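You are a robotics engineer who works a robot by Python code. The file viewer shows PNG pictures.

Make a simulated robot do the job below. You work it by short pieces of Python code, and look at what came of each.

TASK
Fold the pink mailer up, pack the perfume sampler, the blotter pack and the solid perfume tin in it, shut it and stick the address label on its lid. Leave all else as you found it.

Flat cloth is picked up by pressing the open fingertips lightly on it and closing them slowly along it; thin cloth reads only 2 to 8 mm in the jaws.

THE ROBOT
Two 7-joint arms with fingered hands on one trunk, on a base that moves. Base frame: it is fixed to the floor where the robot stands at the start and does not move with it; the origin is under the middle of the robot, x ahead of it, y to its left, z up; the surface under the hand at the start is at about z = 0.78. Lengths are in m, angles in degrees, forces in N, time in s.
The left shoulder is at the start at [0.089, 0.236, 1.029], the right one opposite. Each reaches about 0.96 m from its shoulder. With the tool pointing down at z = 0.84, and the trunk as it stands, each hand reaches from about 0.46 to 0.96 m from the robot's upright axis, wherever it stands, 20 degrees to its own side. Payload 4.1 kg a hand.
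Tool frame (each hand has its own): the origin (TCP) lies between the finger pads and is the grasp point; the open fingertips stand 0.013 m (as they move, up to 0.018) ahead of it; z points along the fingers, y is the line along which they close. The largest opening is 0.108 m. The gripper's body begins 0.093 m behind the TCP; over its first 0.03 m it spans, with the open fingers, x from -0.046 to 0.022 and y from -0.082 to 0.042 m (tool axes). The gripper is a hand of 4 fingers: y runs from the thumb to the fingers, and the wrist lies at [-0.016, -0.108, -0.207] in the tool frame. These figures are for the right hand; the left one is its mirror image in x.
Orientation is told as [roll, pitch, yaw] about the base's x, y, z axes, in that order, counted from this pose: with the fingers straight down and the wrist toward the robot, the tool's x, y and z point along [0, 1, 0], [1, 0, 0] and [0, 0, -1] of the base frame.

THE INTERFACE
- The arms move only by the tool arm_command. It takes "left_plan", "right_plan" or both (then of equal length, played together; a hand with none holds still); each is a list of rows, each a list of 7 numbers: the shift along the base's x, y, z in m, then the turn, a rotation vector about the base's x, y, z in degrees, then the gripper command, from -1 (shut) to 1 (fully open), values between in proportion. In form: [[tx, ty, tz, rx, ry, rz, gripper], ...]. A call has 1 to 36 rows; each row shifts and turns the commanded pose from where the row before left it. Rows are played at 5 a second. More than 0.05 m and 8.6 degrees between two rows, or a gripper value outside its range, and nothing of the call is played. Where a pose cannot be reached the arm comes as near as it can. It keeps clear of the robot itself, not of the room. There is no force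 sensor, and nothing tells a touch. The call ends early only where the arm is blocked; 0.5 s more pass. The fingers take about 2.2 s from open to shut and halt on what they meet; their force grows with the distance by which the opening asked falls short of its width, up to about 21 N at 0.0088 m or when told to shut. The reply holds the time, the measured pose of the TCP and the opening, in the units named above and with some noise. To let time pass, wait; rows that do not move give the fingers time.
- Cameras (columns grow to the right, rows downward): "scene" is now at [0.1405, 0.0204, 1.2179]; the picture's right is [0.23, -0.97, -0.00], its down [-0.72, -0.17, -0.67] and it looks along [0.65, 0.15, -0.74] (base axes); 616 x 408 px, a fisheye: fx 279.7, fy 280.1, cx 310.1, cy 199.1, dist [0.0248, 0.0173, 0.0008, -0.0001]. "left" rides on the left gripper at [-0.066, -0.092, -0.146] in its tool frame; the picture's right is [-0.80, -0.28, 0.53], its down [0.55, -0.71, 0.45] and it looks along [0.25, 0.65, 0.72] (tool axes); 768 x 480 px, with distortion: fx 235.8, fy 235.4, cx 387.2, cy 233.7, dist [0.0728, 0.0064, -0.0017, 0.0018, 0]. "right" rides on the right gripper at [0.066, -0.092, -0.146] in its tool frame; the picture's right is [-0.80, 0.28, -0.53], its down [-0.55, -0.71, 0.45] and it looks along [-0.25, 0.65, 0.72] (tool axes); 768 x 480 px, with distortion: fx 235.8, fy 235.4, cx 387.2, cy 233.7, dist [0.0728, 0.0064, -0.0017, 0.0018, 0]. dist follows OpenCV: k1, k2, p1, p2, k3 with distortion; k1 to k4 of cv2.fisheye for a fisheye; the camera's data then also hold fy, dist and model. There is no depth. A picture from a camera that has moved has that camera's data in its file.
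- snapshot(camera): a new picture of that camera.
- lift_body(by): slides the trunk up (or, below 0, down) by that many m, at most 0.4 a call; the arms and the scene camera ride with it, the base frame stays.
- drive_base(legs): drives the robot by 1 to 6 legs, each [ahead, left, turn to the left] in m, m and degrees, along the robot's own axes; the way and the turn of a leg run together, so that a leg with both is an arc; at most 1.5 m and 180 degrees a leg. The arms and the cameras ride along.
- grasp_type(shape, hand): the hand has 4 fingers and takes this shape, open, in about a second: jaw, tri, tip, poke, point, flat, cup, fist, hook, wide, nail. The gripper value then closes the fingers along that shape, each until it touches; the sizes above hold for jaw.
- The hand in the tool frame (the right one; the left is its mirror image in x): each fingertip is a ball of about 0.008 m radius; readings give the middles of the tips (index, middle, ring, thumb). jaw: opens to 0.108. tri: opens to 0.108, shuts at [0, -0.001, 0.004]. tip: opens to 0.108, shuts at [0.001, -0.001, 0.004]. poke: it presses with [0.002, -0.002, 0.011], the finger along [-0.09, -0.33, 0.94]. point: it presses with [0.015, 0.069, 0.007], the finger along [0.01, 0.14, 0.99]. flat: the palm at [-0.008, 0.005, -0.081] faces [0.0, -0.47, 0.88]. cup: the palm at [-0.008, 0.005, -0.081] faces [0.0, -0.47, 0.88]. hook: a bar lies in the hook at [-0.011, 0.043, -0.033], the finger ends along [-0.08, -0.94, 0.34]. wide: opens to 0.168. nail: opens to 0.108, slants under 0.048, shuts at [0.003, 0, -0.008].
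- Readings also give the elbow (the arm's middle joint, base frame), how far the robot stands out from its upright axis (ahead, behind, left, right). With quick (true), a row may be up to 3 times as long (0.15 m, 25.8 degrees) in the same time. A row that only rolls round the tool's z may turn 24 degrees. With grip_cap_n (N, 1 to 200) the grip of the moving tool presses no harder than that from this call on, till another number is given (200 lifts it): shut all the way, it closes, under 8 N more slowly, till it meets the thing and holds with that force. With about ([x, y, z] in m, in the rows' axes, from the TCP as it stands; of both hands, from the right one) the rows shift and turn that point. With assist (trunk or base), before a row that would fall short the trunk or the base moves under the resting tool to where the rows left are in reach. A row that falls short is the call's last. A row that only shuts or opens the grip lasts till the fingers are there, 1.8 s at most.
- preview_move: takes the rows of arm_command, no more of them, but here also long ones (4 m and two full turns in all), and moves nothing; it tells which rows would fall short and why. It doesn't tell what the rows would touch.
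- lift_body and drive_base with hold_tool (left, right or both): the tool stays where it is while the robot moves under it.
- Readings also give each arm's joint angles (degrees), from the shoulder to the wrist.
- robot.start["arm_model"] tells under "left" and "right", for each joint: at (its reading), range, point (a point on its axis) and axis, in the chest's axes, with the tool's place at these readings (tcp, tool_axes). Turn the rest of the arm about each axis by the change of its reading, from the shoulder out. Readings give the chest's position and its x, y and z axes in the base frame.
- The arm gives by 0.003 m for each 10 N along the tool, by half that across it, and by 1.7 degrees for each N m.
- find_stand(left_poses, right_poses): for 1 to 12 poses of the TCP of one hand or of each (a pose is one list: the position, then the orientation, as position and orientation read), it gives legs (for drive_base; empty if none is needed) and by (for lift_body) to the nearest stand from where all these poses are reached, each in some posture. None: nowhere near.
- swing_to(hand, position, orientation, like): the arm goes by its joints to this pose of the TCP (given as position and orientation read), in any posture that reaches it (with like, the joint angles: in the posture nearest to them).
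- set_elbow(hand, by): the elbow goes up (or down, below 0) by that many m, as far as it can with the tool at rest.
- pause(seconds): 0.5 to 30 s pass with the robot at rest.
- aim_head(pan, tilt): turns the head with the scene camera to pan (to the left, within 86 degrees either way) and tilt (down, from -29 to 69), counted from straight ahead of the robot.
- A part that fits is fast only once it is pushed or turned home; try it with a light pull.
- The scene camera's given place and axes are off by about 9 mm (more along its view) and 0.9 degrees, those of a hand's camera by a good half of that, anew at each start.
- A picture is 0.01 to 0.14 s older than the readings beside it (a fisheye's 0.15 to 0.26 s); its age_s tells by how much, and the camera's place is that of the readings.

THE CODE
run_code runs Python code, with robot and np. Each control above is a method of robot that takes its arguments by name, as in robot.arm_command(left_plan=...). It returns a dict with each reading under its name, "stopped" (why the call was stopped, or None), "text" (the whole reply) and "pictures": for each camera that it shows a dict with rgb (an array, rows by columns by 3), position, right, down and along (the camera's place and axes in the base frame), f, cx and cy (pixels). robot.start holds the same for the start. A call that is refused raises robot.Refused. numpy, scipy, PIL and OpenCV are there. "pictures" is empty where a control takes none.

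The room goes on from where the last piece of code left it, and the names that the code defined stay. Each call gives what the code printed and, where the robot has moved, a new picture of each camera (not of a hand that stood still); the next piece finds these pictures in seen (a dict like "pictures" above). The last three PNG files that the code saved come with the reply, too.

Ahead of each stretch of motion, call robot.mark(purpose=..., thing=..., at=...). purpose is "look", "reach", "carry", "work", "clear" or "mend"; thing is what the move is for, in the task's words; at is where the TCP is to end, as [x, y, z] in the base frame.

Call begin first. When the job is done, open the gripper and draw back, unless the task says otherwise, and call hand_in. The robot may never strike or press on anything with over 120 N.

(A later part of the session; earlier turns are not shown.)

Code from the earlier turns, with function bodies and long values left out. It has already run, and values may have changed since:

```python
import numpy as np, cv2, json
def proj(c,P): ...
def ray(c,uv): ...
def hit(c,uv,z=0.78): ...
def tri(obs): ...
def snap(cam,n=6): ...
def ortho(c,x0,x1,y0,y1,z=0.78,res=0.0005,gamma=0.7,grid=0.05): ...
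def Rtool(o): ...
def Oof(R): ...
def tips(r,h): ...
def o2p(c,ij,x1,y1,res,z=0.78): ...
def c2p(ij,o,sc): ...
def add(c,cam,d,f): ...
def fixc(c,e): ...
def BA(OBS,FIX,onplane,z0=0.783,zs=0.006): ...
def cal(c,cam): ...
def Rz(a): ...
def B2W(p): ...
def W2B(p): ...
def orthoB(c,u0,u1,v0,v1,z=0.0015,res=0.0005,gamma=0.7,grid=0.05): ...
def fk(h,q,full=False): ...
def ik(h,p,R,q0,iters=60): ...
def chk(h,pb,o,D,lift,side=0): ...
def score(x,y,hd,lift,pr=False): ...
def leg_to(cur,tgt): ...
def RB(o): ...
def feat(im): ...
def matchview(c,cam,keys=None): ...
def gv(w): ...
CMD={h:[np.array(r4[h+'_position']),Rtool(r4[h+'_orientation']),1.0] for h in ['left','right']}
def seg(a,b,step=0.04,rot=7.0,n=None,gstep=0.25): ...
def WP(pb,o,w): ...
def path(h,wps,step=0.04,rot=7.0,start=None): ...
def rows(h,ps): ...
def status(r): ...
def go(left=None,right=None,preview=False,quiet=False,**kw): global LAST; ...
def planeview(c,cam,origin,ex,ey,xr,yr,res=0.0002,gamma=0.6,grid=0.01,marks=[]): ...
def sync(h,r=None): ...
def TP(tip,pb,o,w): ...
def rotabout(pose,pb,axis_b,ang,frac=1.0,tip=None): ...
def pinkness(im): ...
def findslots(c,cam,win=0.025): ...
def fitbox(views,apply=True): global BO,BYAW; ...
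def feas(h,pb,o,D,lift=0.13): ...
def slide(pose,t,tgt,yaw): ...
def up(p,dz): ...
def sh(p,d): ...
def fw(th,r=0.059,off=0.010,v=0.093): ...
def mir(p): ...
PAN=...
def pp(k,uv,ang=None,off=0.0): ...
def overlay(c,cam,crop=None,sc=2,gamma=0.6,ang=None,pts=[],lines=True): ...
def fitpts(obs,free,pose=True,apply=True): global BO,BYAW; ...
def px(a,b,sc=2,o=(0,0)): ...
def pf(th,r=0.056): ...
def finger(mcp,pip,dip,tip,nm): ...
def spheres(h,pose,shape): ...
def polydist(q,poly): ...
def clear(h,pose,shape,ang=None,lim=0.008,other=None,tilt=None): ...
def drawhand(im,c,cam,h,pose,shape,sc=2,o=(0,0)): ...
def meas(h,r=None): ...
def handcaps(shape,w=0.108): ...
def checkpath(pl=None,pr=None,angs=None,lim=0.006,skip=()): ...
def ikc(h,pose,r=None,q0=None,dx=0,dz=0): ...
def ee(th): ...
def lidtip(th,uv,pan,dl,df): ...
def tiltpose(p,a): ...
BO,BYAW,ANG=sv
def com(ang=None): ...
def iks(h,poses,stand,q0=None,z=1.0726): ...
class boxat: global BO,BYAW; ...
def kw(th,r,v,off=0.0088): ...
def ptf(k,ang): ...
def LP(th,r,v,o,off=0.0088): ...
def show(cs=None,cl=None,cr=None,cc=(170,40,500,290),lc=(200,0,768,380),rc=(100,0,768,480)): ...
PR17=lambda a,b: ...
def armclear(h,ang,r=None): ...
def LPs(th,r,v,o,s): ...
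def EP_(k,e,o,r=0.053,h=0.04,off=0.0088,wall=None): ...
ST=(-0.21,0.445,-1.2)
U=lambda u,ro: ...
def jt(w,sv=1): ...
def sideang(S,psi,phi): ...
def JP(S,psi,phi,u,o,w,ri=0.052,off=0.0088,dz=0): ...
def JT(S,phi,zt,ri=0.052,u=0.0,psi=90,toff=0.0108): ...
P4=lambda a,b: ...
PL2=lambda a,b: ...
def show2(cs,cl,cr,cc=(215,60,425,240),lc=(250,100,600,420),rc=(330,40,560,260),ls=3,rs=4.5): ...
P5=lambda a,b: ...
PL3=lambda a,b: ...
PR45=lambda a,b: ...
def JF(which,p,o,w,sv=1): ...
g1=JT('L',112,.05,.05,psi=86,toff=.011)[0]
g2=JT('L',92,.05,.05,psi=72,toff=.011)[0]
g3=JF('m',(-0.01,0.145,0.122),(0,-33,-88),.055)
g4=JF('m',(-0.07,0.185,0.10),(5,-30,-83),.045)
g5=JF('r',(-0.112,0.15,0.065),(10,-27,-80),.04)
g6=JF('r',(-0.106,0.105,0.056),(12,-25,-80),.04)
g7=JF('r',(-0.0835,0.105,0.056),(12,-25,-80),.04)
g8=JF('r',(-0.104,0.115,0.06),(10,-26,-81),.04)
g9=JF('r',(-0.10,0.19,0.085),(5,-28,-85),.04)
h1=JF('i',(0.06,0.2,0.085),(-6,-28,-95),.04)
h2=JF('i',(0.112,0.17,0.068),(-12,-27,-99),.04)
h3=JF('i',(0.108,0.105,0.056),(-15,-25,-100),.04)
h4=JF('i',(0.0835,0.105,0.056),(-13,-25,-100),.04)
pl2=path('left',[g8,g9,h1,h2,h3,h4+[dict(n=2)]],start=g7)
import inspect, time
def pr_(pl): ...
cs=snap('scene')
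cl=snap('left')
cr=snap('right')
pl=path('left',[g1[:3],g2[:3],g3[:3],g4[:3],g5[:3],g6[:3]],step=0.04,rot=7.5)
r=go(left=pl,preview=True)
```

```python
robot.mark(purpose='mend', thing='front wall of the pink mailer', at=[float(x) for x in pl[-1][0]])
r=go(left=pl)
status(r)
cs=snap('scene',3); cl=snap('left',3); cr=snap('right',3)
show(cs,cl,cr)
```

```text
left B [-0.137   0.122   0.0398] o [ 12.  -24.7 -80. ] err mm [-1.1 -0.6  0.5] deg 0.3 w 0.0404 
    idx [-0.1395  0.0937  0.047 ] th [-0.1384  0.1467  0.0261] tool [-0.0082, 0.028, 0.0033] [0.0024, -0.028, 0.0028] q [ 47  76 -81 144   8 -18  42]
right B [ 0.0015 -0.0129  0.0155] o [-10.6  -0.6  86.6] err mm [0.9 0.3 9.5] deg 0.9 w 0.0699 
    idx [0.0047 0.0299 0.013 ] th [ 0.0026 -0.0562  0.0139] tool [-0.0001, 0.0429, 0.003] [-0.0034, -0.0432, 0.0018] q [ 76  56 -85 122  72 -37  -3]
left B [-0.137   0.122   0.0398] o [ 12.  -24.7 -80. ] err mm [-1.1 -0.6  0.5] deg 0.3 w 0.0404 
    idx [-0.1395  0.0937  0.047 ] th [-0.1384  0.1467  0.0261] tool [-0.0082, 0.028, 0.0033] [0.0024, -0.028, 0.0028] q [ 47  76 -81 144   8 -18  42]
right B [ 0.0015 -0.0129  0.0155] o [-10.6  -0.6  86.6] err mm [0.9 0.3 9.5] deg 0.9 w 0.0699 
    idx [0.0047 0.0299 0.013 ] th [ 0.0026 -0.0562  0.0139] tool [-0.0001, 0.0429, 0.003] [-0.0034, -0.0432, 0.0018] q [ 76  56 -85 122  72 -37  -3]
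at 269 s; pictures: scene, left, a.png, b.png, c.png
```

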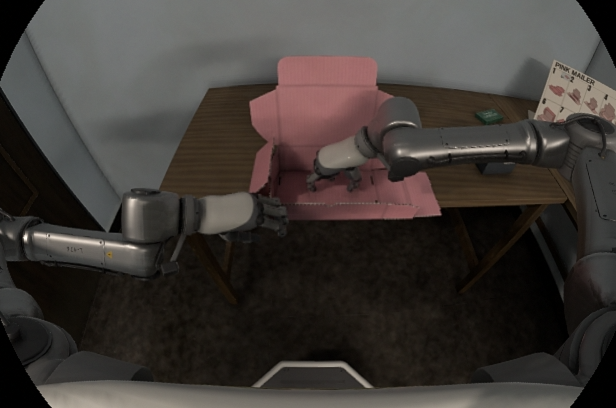

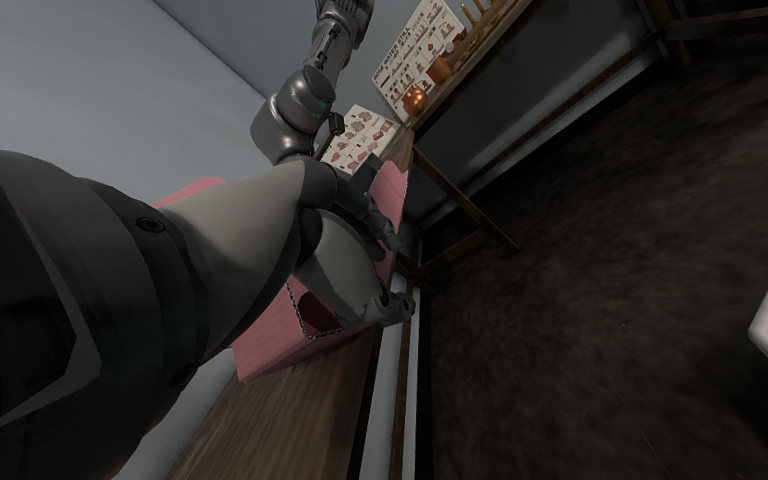

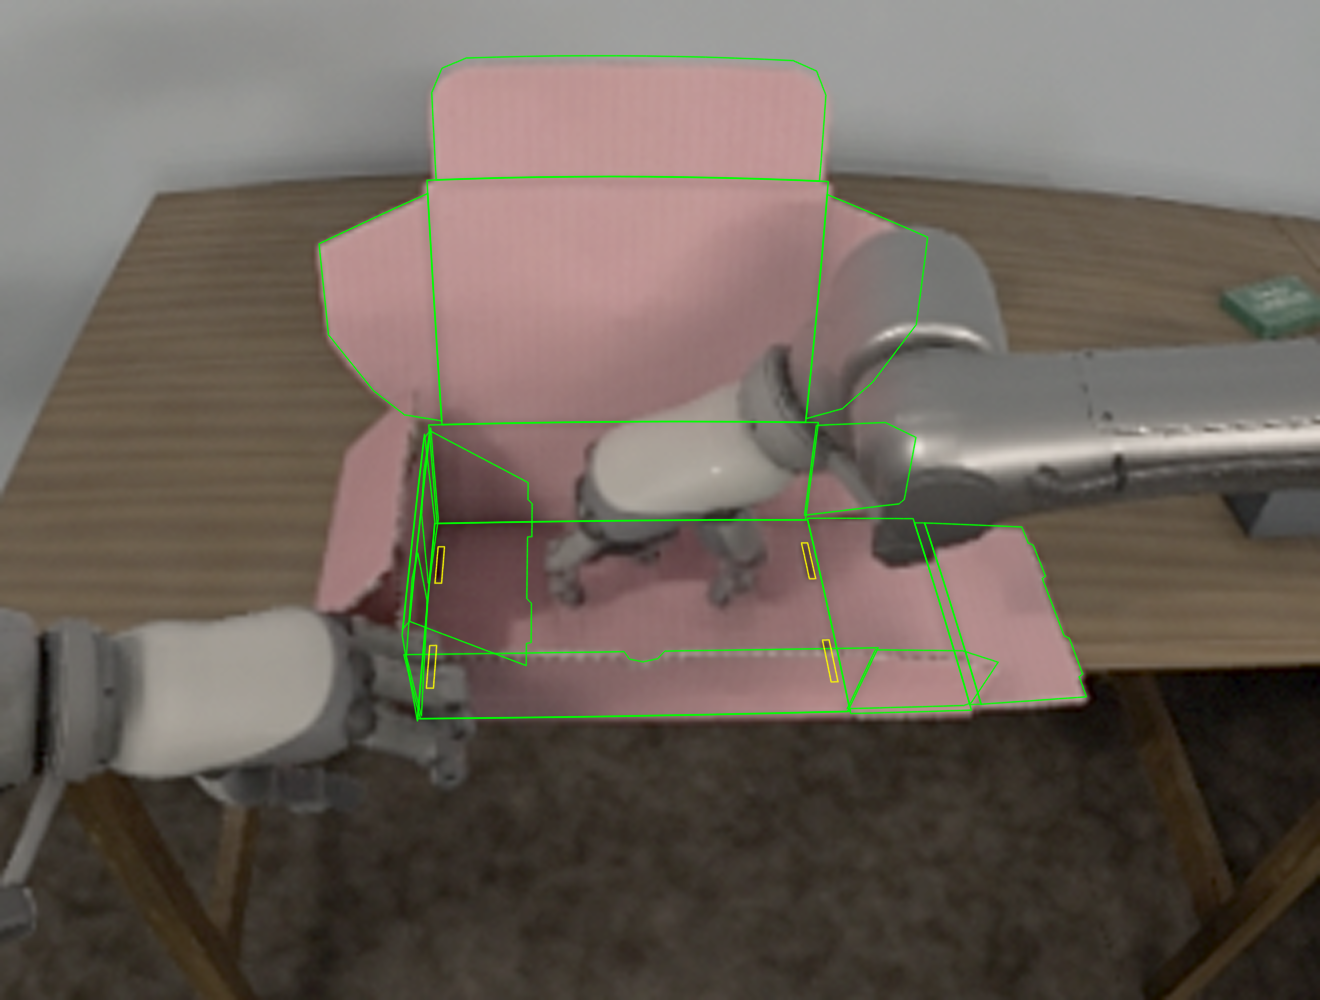

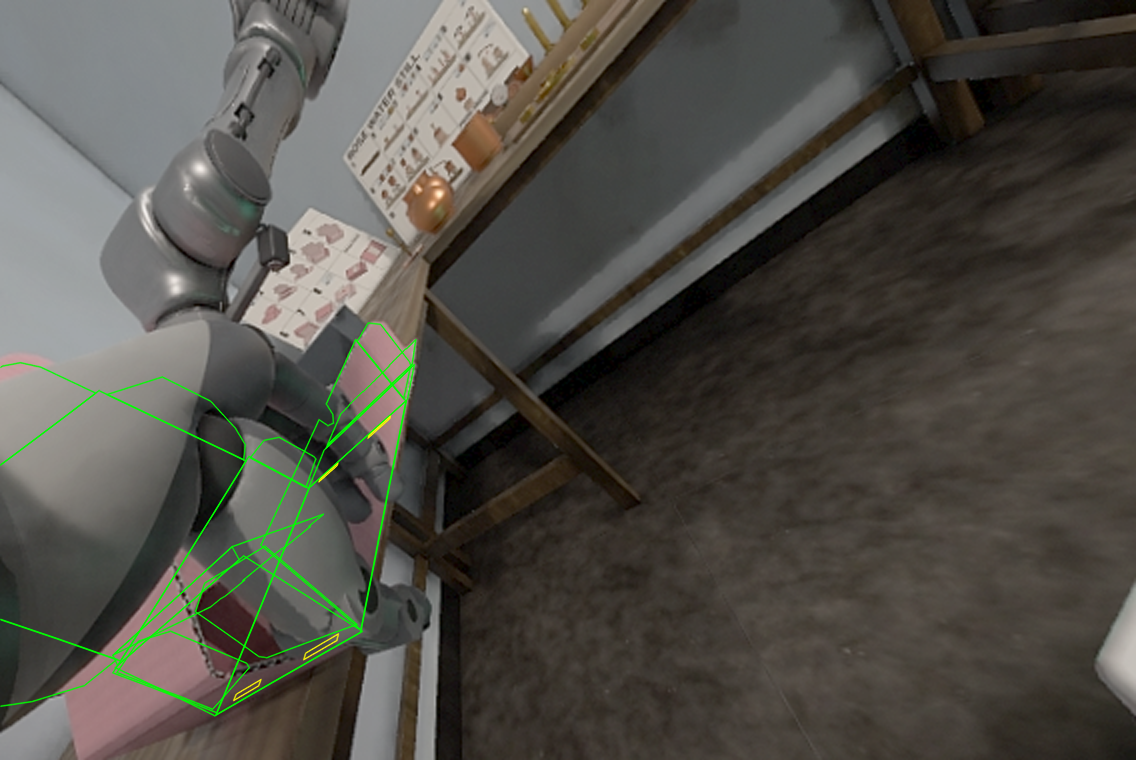

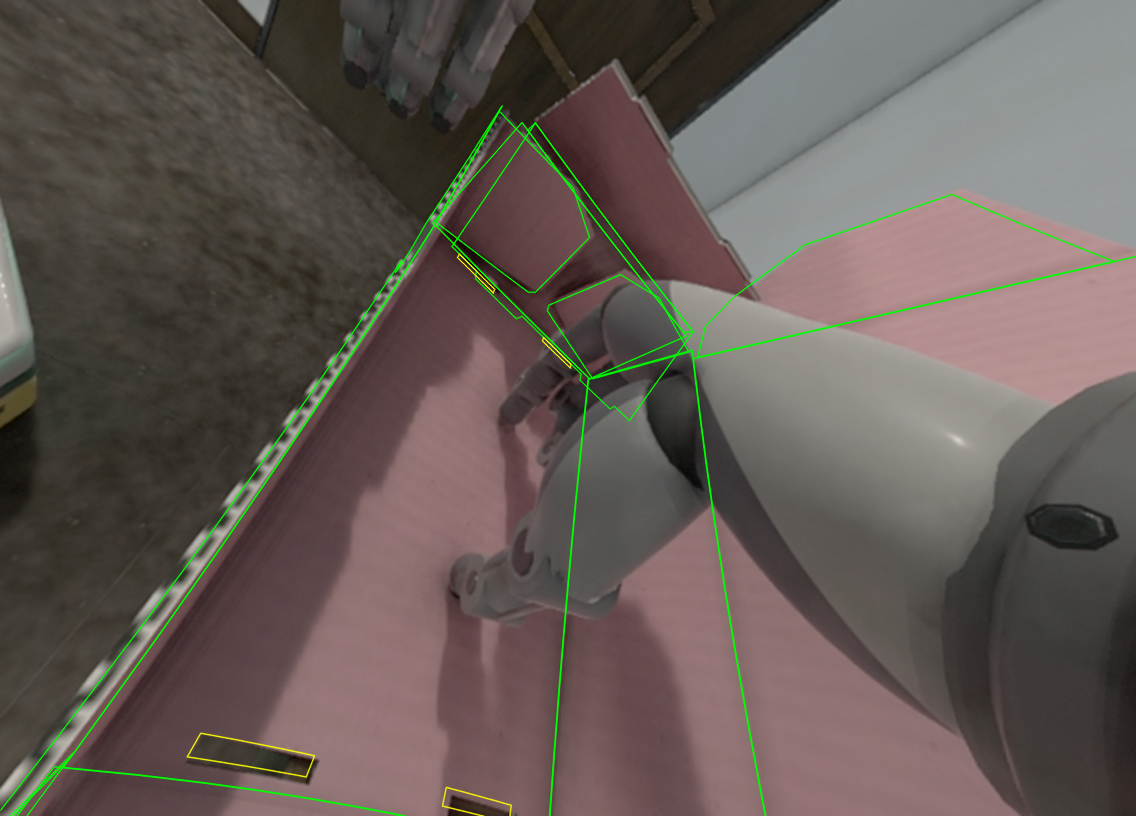

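```python
pl=path('left',[g7[:3]],step=0.008)
robot.mark(purpose='work', thing='front wall of the pink mailer', at=[float(x) for x in pl[-1][0]])
r=go(left=pl)
cs=snap('scene',3); cl=snap('left',2); cr=snap('right',2)
ANG['F']=90
show(cs,cl,cr)
```

```text
left B [-0.115   0.1224  0.0401] o [ 11.9 -24.7 -80.1] err mm [-1.6 -0.2  0.8] deg 0.4 w 0.0403 
    idx [-0.1175  0.094   0.0473] th [-0.1163  0.147   0.0264] tool [-0.0082, 0.028, 0.0033] [0.0024, -0.028, 0.0028] q [ 50  75 -82 141  11 -15  41]
right B [ 0.0013 -0.0127  0.0158] o [-10.8  -0.3  86.6] err mm [0.7 0.5 9.8] deg 0.9 w 0.0706 
    idx [0.0045 0.0301 0.0131] th [ 0.0035 -0.0547  0.0133] tool [-0.0001, 0.0429, 0.003] [-0.0042, -0.0418, 0.0031] q [ 76  56 -85 122  72 -38  -3]
at 270 s; pictures: scene, left, a.png, b.png, c.png
```

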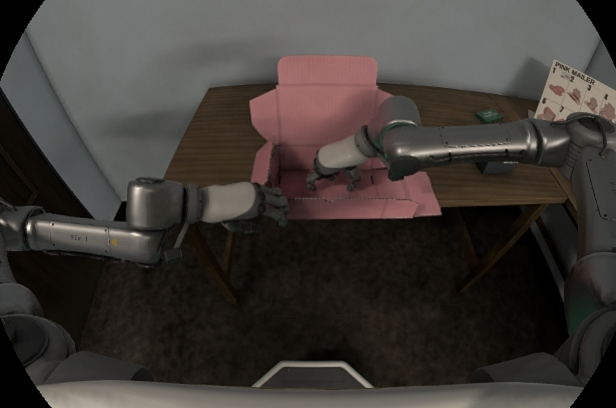

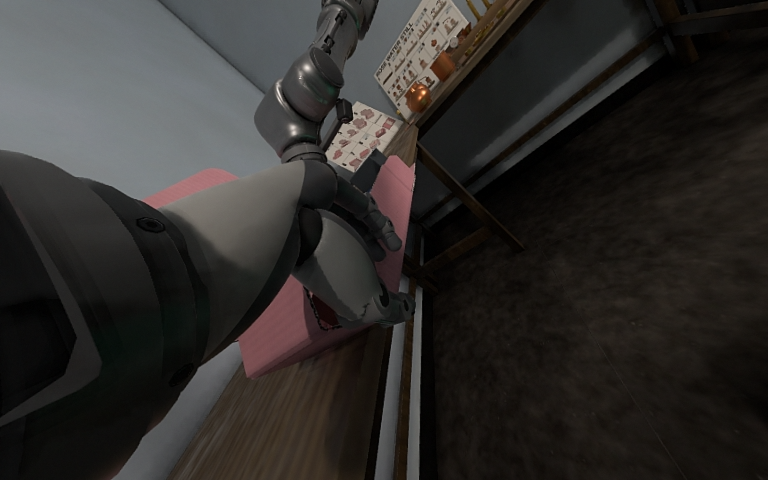

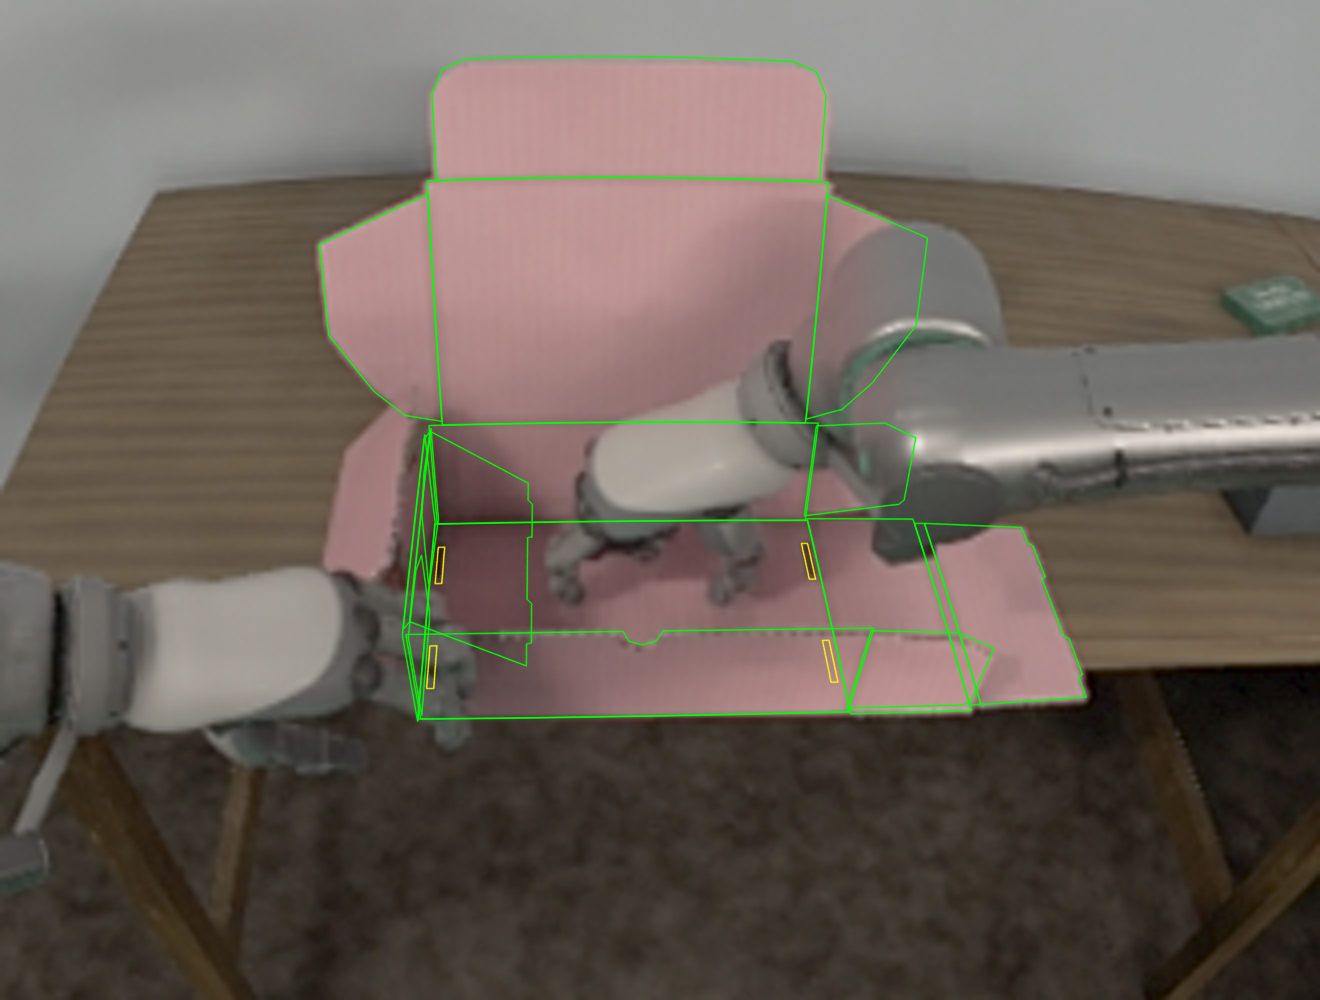

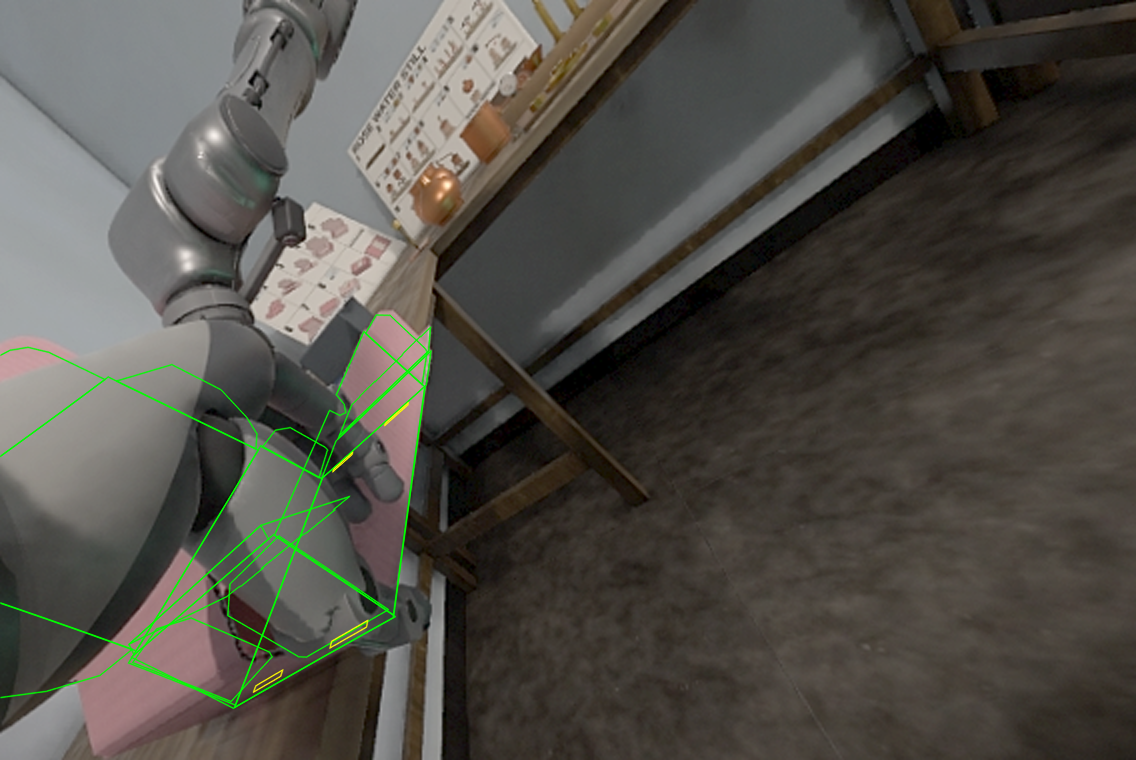

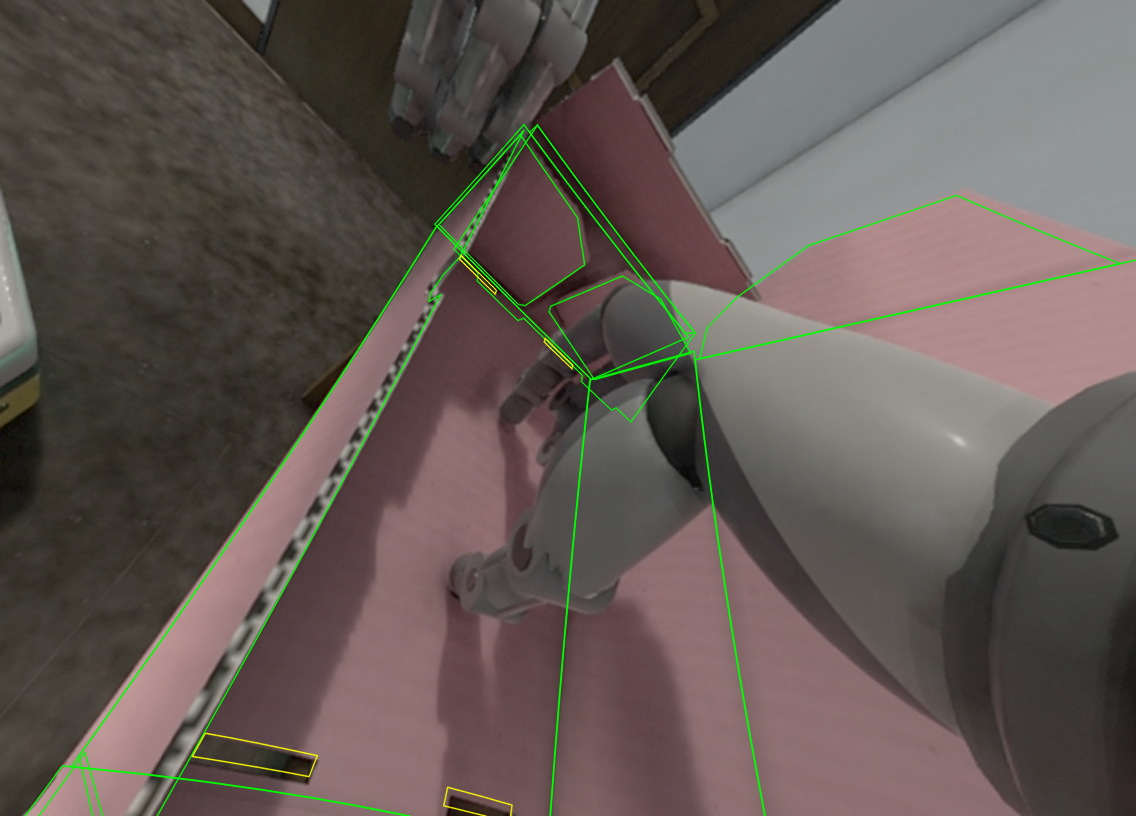

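```python
p,R,g=CMD['left']
w7=[p+np.array([0.003,0,0]),R,g]
pl=path('left',[w7],step=0.008)
r=go(left=pl,quiet=True)
robot.pause(seconds=4)
cr1=snap('right',2)
pl=path('left',[g8[:3],g9[:3],h1[:3]],step=0.04,rot=7.5)
robot.mark(purpose='reach', thing='back wall of the pink mailer', at=[float(x) for x in h3[0]])
r=go(left=pl)
cs=snap('scene',3); cl=snap('left',2); cr=snap('right',2)
ANG['F']=86
show(cs,cl,cr)
```

```text
left B [0.0709 0.2236 0.0743] o [ -6.6 -27.8 -95. ] err mm [-0.7 -1.2 -0.5] deg 0.6 w 0.0403 
    idx [0.0602 0.1986 0.0853] th [0.075  0.2467 0.0585] tool [-0.0082, 0.028, 0.0033] [0.0024, -0.028, 0.0028] q [  88   60 -120   75   12   67   63]
right B [ 0.0014 -0.0131  0.0154] o [-10.7  -0.6  86.6] err mm [0.8 0.1 9.4] deg 0.9 w 0.07 
    idx [0.0043 0.0305 0.0131] th [ 0.0036 -0.0567  0.0136] tool [0.0002, 0.0437, 0.0028] [-0.0045, -0.0434, 0.0022] q [ 76  56 -85 122  72 -37  -3]
at 277 s; pictures: scene, left, a.png, b.png, c.png
```

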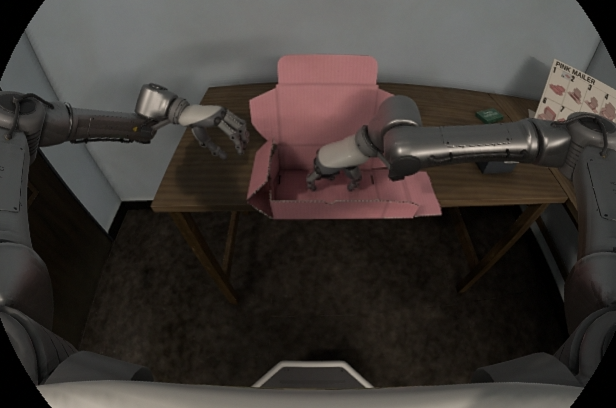

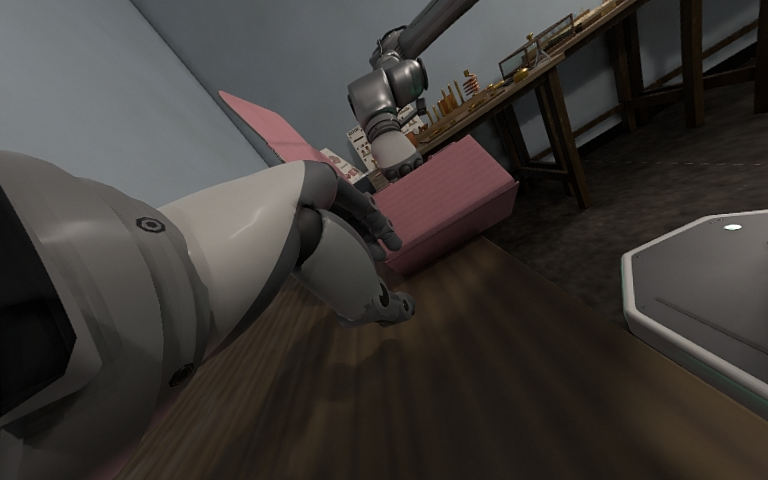

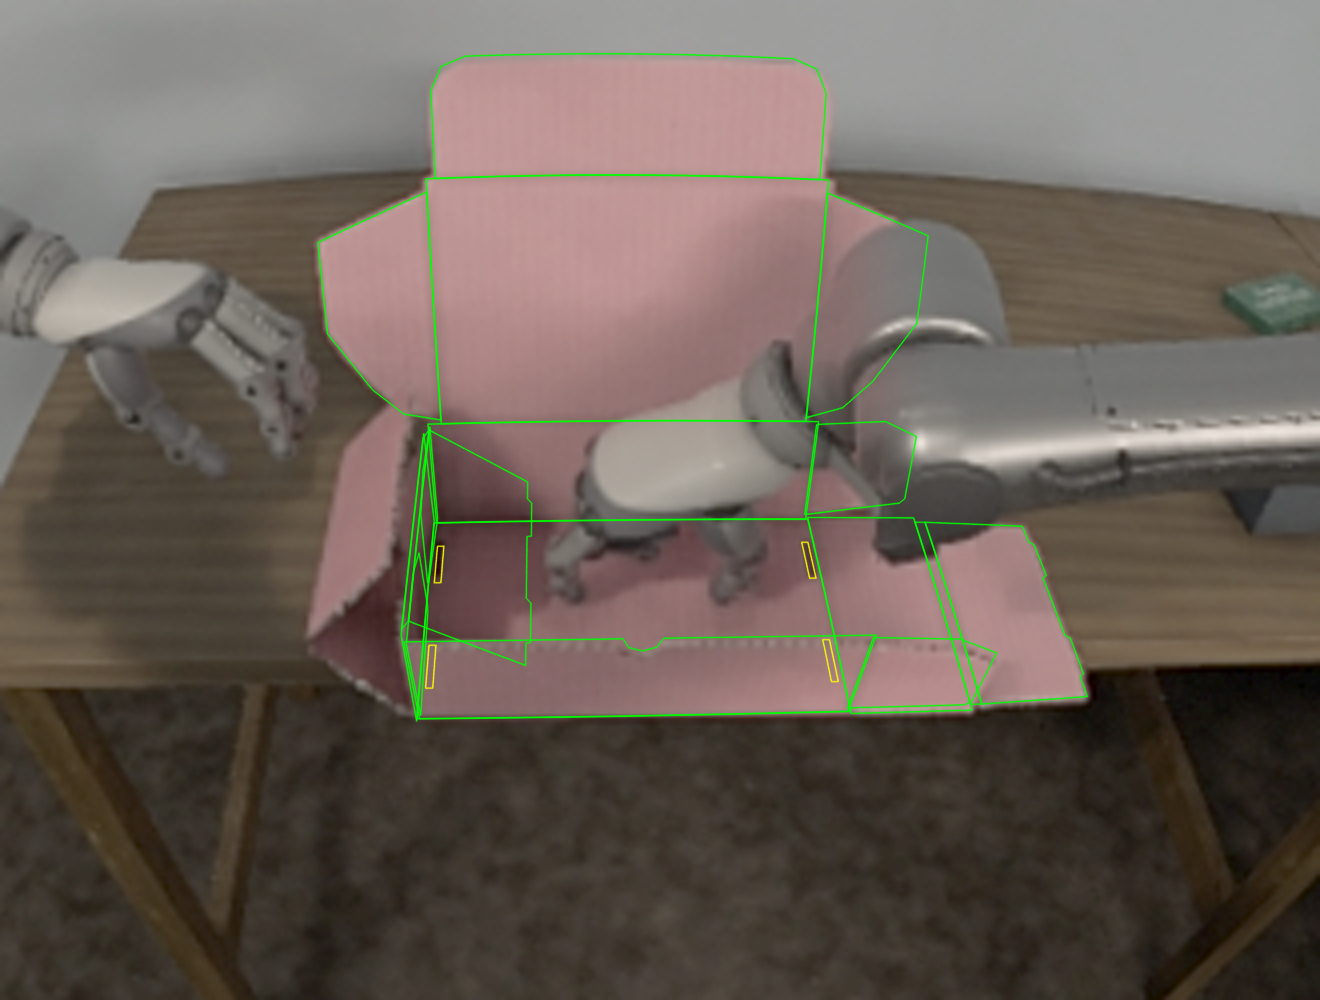

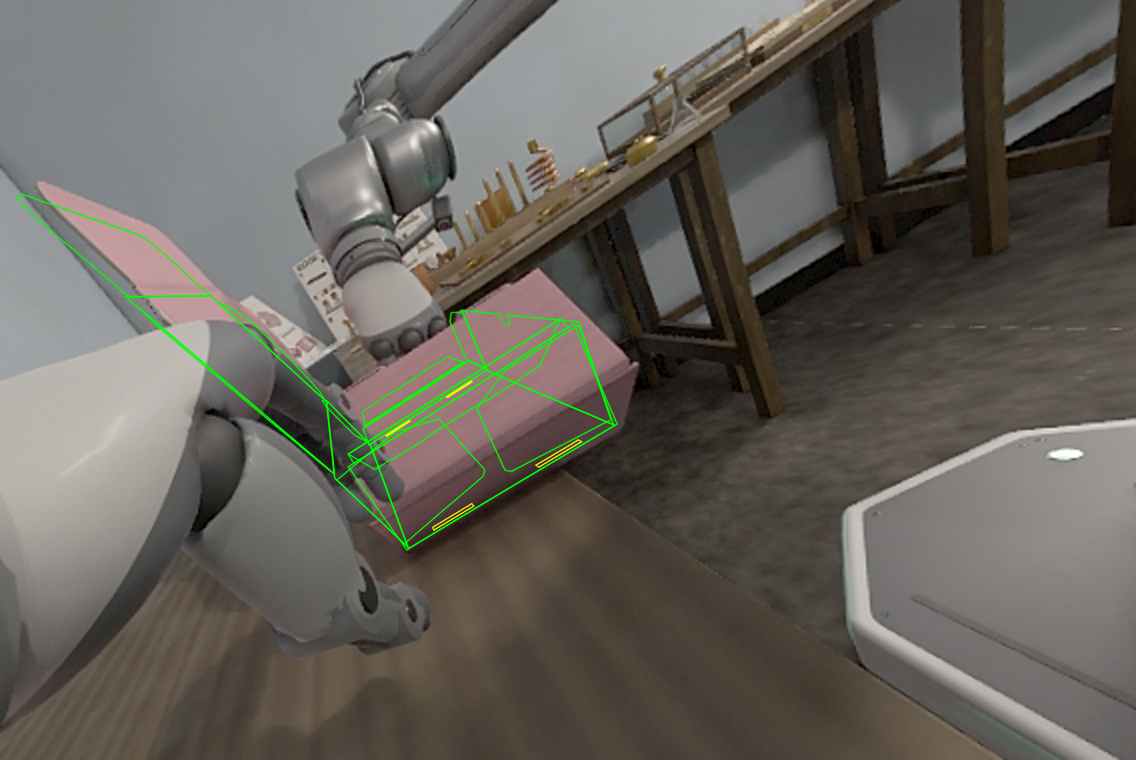

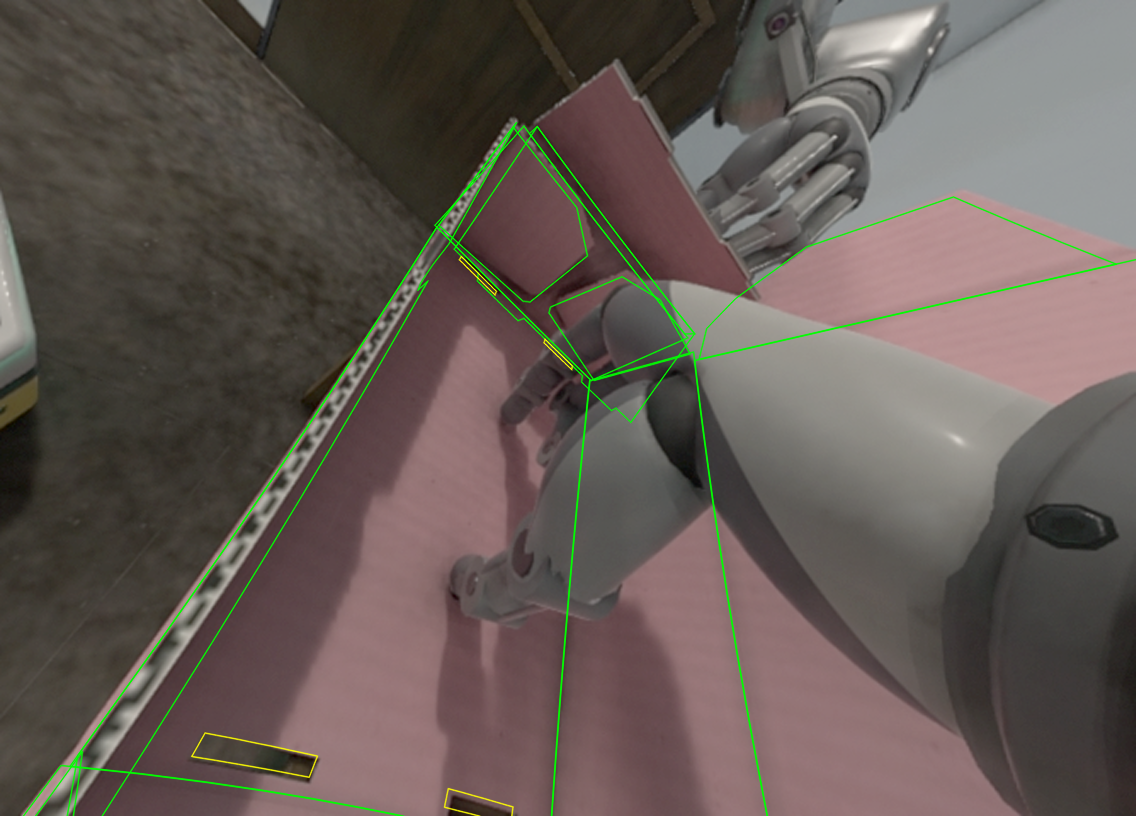

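```python
for k in PAN: 
    if k in ('eFL','eKL','oL','sL','iL','F','K','fL','T','lid'): print(k, PAN[k])
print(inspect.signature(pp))
import dis
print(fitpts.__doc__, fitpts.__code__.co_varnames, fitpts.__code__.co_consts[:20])
```

```text
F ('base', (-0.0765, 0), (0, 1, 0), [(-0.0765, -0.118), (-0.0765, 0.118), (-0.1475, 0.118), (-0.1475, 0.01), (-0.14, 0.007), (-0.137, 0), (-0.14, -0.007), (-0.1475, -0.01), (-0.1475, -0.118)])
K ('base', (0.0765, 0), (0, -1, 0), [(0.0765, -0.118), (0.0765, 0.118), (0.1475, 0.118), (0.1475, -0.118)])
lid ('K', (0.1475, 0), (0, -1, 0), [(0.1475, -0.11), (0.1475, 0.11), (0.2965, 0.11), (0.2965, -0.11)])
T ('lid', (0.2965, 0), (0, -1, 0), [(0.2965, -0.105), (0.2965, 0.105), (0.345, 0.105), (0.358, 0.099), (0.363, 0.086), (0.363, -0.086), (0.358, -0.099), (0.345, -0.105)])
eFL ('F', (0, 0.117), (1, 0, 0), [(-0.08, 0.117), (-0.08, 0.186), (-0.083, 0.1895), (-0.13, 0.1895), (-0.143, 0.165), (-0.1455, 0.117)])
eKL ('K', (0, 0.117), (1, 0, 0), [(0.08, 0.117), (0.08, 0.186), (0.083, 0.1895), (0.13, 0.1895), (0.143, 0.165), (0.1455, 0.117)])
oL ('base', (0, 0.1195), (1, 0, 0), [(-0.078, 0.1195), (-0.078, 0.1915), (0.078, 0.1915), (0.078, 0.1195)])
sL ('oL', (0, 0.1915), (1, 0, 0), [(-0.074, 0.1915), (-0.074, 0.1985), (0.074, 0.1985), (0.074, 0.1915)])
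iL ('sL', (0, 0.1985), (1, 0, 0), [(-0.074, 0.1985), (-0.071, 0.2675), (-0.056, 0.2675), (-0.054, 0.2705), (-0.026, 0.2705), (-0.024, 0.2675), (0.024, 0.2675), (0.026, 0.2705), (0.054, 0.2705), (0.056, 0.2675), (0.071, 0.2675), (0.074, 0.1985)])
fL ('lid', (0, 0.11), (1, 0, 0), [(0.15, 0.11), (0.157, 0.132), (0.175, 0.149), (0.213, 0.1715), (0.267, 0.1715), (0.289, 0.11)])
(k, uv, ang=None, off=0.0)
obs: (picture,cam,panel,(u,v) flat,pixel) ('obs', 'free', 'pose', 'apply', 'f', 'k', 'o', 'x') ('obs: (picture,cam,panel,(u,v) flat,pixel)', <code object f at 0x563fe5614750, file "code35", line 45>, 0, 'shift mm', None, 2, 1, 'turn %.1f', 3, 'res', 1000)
at 277 s; pictures: none, as the robot has not moved
```

```python
def pxl(a,b): return (200+a/2,0+b/2)
def pxr(a,b): return (100+a/1.7,b/1.7)
def pxs(a,b): return (170+a/4,40+b/4)
obs=[(cs,'scene','oL',(-0.078,0.1915),pxs(308,648)),
     (cl,'left','oL',(-0.078,0.1915),pxl(638,363)),
     (cl,'left','iL',(-0.071,0.2675),pxl(541,268)),
     (cr,'right','iL',(-0.071,0.2675),pxr(616,62)),
     (cs,'scene','iL',(-0.071,0.2675),pxs(392,565))]
ANG.update(oL=45,sL=20,iL=60,F=84)
fitpts(obs,['oL','iL'],pose=False)
print(ANG)
pl=path('left',[h2[:3],h3[:3],h4[:3]],step=0.03,rot=7.5)
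pr_(pl)
checkpath(pl=pl)
show(cs,cl,cr)
```

```text
shift mm [0. 0.] turn -0.0 {'oL': np.float64(48.7), 'iL': np.float64(64.1)} res [ 0.9  2.3 -1.  -1.8 -1.7 -0.7 -5.5 -3.4 -1.9  0.8]
{'base': 0.0, 'F': 84, 'K': 79.5, 'lid': -3, 'T': 0.0, 'eFL': 90, 'eKL': 90, 'oL': np.float64(48.72526625399694), 'sL': 20, 'iL': np.float64(64.10460915219838), 'fL': np.float64(13.391257007193053), 'eFR': 0.0, 'eKR': -12, 'oR': 0.0, 'sR': 0.0, 'iR': 0.0, 'fR': 0.0, 'tilt': 0.0, 'rock': 0}
[0.0895 0.2144 0.069 ] [ -8.  -27.6 -96.5] -0.259
[0.1075 0.204  0.0631] [-10.  -27.3 -97.8] -0.259
[0.1255 0.1936 0.0573] [-12.  -27.  -99.2] -0.259
[0.1243 0.1719 0.0535] [-13.  -26.3 -99.5] -0.259
[0.1232 0.1502 0.0496] [-14.  -25.7 -99.8] -0.259
[0.122  0.1285 0.0458] [ -15.   -25.  -100.2] -0.259
[0.0975 0.1286 0.0461] [ -13.   -25.  -100.2] -0.259
0 L {} R {'base:i3': -8, 'base:t2': -7, 'TABLE:i3': -6, 'TABLE:t2': -5, 'base:i2': 5}
1 L {} R {'base:i3': -8, 'base:t2': -7, 'TABLE:i3': -6, 'TABLE:t2': -5, 'base:i2': 5}
2 L {} R {'base:i3': -8, 'base:t2': -7, 'TABLE:i3': -6, 'TABLE:t2': -5, 'base:i2': 5}
3 L {} R {'base:i3': -8, 'base:t2': -7, 'TABLE:i3': -6, 'TABLE:t2': -5, 'base:i2': 5}
4 L {} R {'base:i3': -8, 'base:t2': -7, 'TABLE:i3': -6, 'TABLE:t2': -5, 'base:i2': 5}
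5 L {} R {'base:i3': -8, 'base:t2': -7, 'TABLE:i3': -6, 'TABLE:t2': -5, 'base:i2': 5}
6 L {'fL:i1': -11, 'fL:i2': -8, 'K:i2': -7, 'lid:i2': -7, 'K:i3': -6, 'lid:i3': -6, 'lid:i1': -6, 'fL:palm': -4, 'fL:i3': -3, 'eKL:i2': 0, 'eKL:i3': 1} R {'base:i3': -8, 'base:t2': -7, 'TABLE:i3': -6, 'TABLE:t2': -5, 'base:i2': 5}
at 277 s; pictures: a.png, b.png, c.png
```

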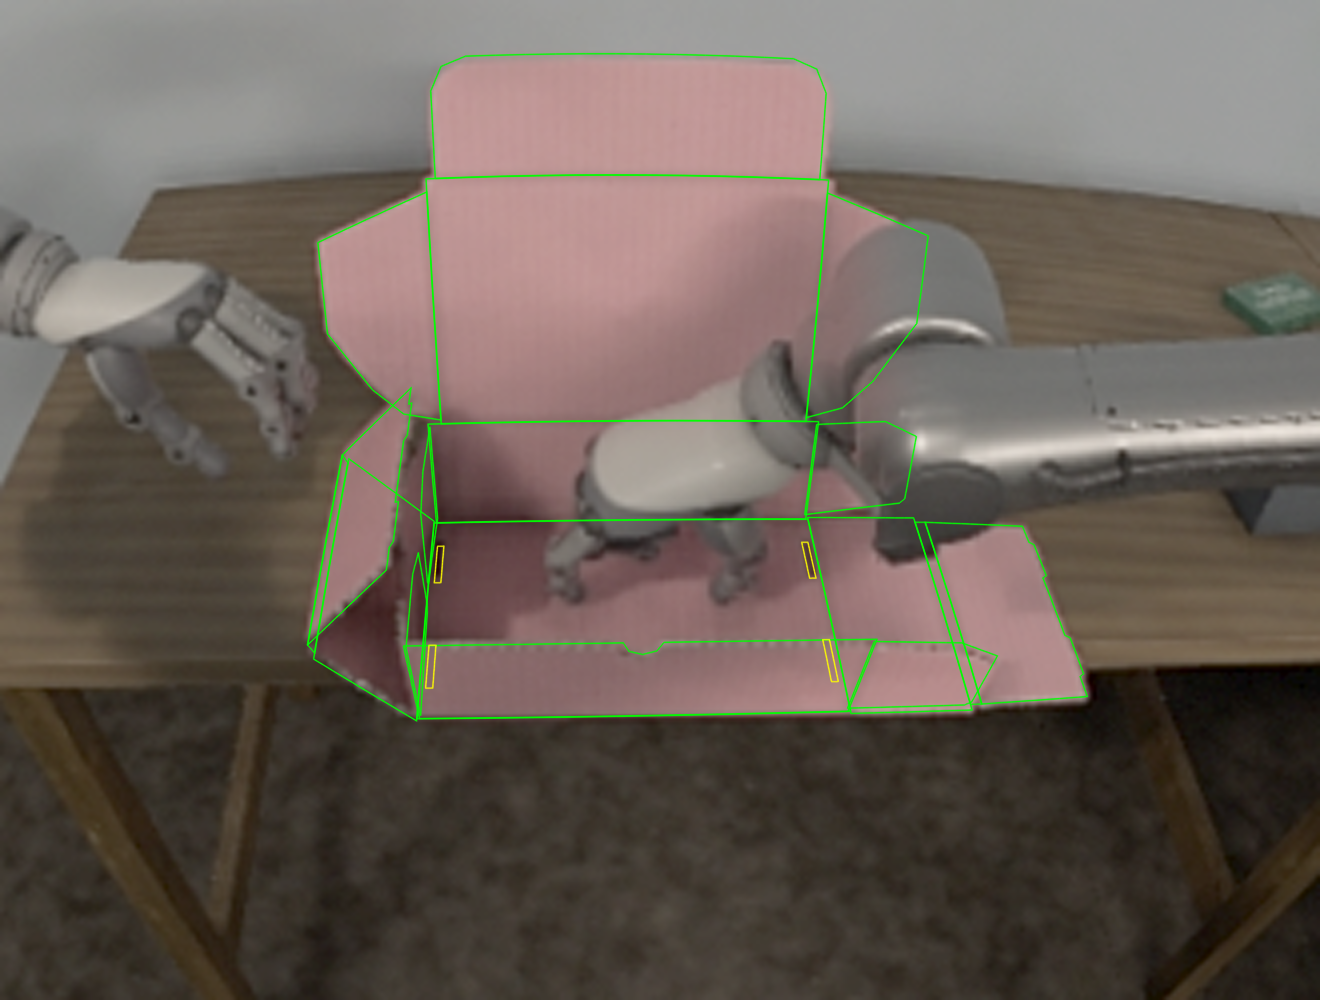

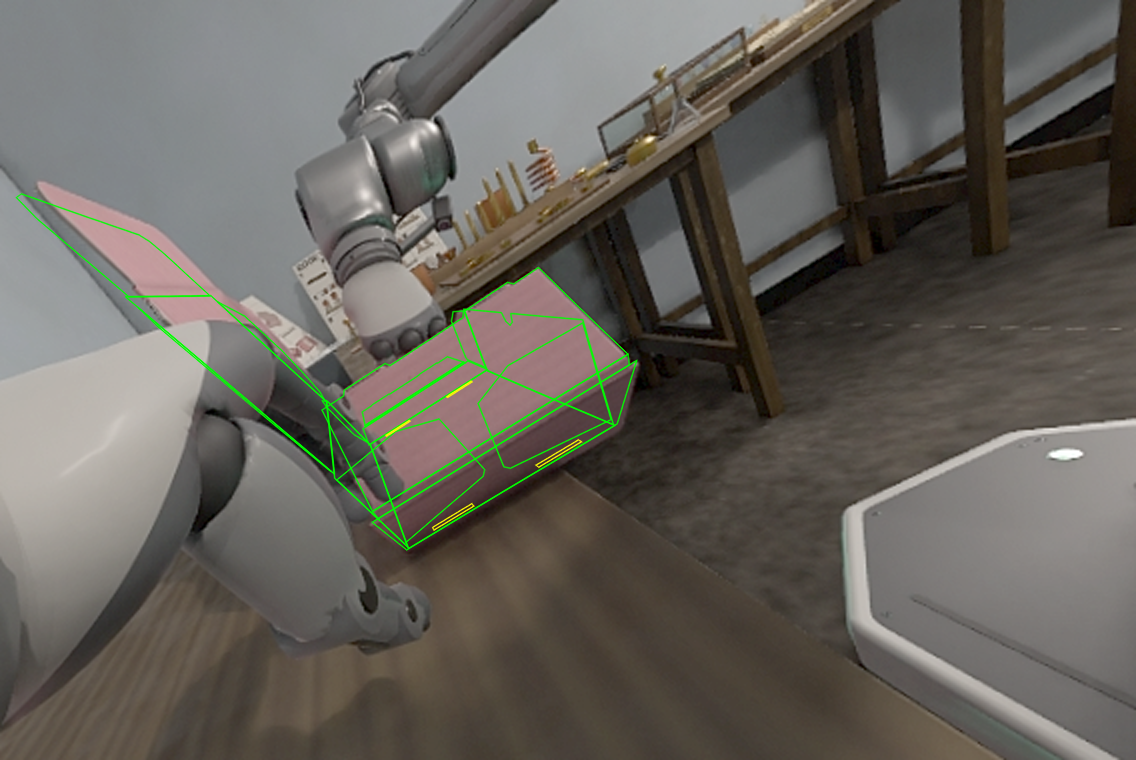

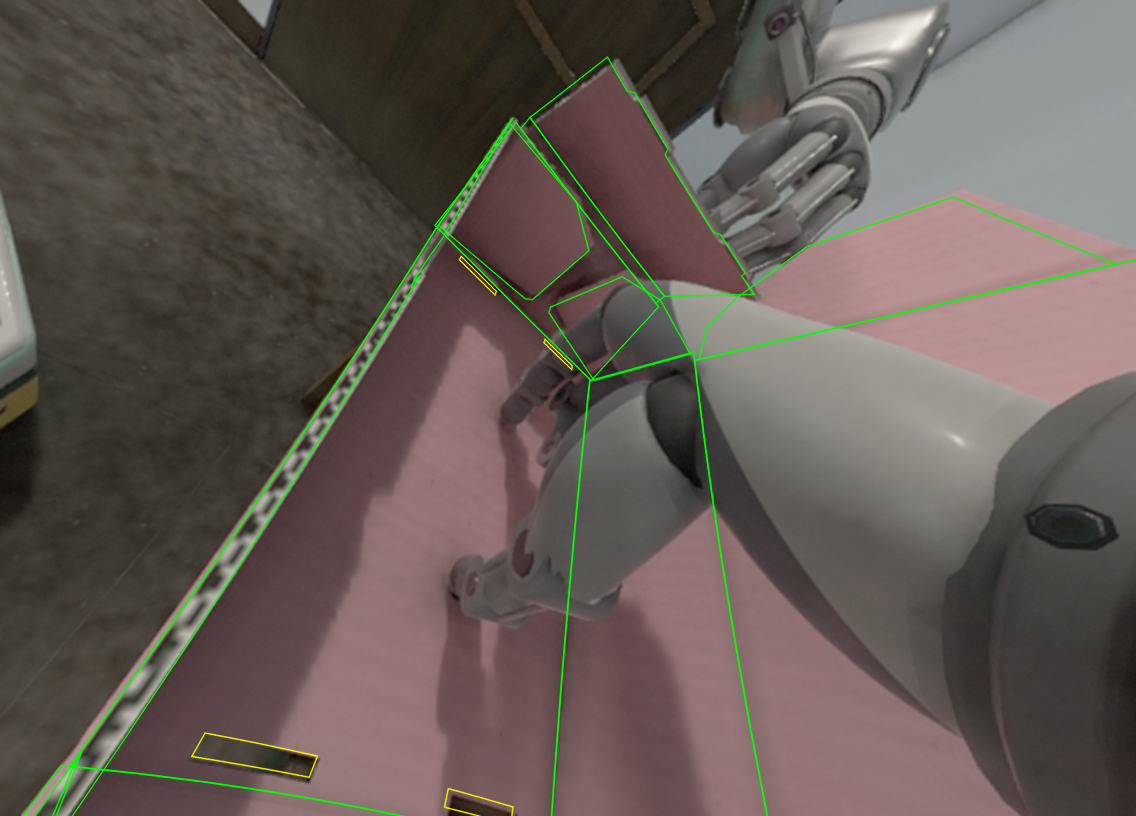

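```python
A2=dict(ANG); A2['K']=92
for o in [(-13,-25,-100),(-20,-25,-100),(-24,-25,-102)]:
    ww=JF(0,(0.0765+0.003+0.008-0.0025,0.100,0.056),o,0.04) if False else None
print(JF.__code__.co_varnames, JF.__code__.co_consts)
tp=tips if callable(tips) else None
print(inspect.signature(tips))
p,R,g=h4[:3]
ix=np.array([-0.0082,0.028,0.0033])
print(W2B(p+R@ix))
for o in [(-13,-25,-100),(-20,-25,-100),(-24,-25,-102)]:
    w=TP(ix,W2B(p+R@ix),o,0.04)
    print(o,np.round(W2B(w[0]),4),clear('left',w,'jaw',ang=A2,lim=0.008), iks('left',[w]) )
```

```text
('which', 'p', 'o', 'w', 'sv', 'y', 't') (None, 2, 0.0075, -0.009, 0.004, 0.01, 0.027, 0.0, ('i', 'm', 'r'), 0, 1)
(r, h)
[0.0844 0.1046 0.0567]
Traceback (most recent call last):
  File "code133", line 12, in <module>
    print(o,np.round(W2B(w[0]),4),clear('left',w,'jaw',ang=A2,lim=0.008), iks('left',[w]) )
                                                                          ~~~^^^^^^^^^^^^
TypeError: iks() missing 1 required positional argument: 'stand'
at 277 s; pictures: none, as the robot has not moved
```

```python
print(ST)
for o in [(-13,-25,-100),(-20,-25,-100),(-24,-25,-102)]:
    w=TP(ix,W2B(p+R@ix),o,0.04)
    print(o,np.round(W2B(w[0]),4),clear('left',w,'jaw',ang=A2,lim=0.008))
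    iks('left',[w],ST)
```

```text
(-0.21, 0.445, -1.2)
(-13, -25, -100) [0.0975 0.1286 0.0461] {'K:i3': 0, 'K:i2': 3, 'lid:i2': 3, 'lid:i3': 4, 'fL:i2': 4, 'fL:i3': 5, 'eKL:i3': 6, 'eKL:i2': 6}
(-20, -25, -100) [0.0975 0.1282 0.0451] {'K:i3': 0, 'K:i2': 5, 'lid:i2': 5, 'lid:i3': 6, 'eKL:i3': 6, 'fL:i2': 6, 'fL:i3': 7, 'eKL:i2': 8}
(-24, -25, -102) [0.0983 0.1275 0.0445] {'K:i3': 0, 'K:i2': 5, 'lid:i3': 6, 'lid:i2': 6, 'eKL:i3': 6, 'fL:i2': 7, 'fL:i3': 8}
at 277 s; pictures: none, as the robot has not moved
```

```python
h4b=TP(ix,W2B(p+R@ix)+np.array([-0.001,0,0]),(-17,-25,-100),0.04)
h3b=TP(ix,W2B(p+R@ix)+np.array([0.024,0,0]),(-17,-25,-100),0.04)
pl=path('left',[h2[:3],h3b[:3]],step=0.035,rot=7.5)+path('left',[h4b[:3]],step=0.007,start=h3b[:3])
robot.mark(purpose='work', thing='back wall of the pink mailer', at=[float(x) for x in pl[-1][0]])
r=go(left=pl)
cs=snap('scene',3); cl=snap('left',2); cr=snap('right',2)
ANG['K']=92
show(cs,cl,cr)
```

```text
left B [0.0964 0.1269 0.0456] o [-17.  -24.7 -99.9] err mm [-0.1 -1.5  0.1] deg 0.3 w 0.0403 
    idx [0.0831 0.103  0.0548] th [0.102  0.1503 0.0308] tool [-0.0079, 0.0273, 0.0049] [0.0024, -0.028, 0.0028] q [  86   38 -122   51   12   81   73]
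right B [ 0.001  -0.012   0.0143] o [-10.6  -0.5  86.4] err mm [0.4 1.2 8.3] deg 0.8 w 0.0698 
    idx [0.0028 0.0295 0.0107] th [ 0.003  -0.0556  0.0126] tool [0.0015, 0.0415, 0.0037] [-0.0045, -0.0434, 0.0022] q [ 77  56 -85 122  72 -38  -3]
at 279 s; pictures: scene, left, a.png, b.png, c.png
```

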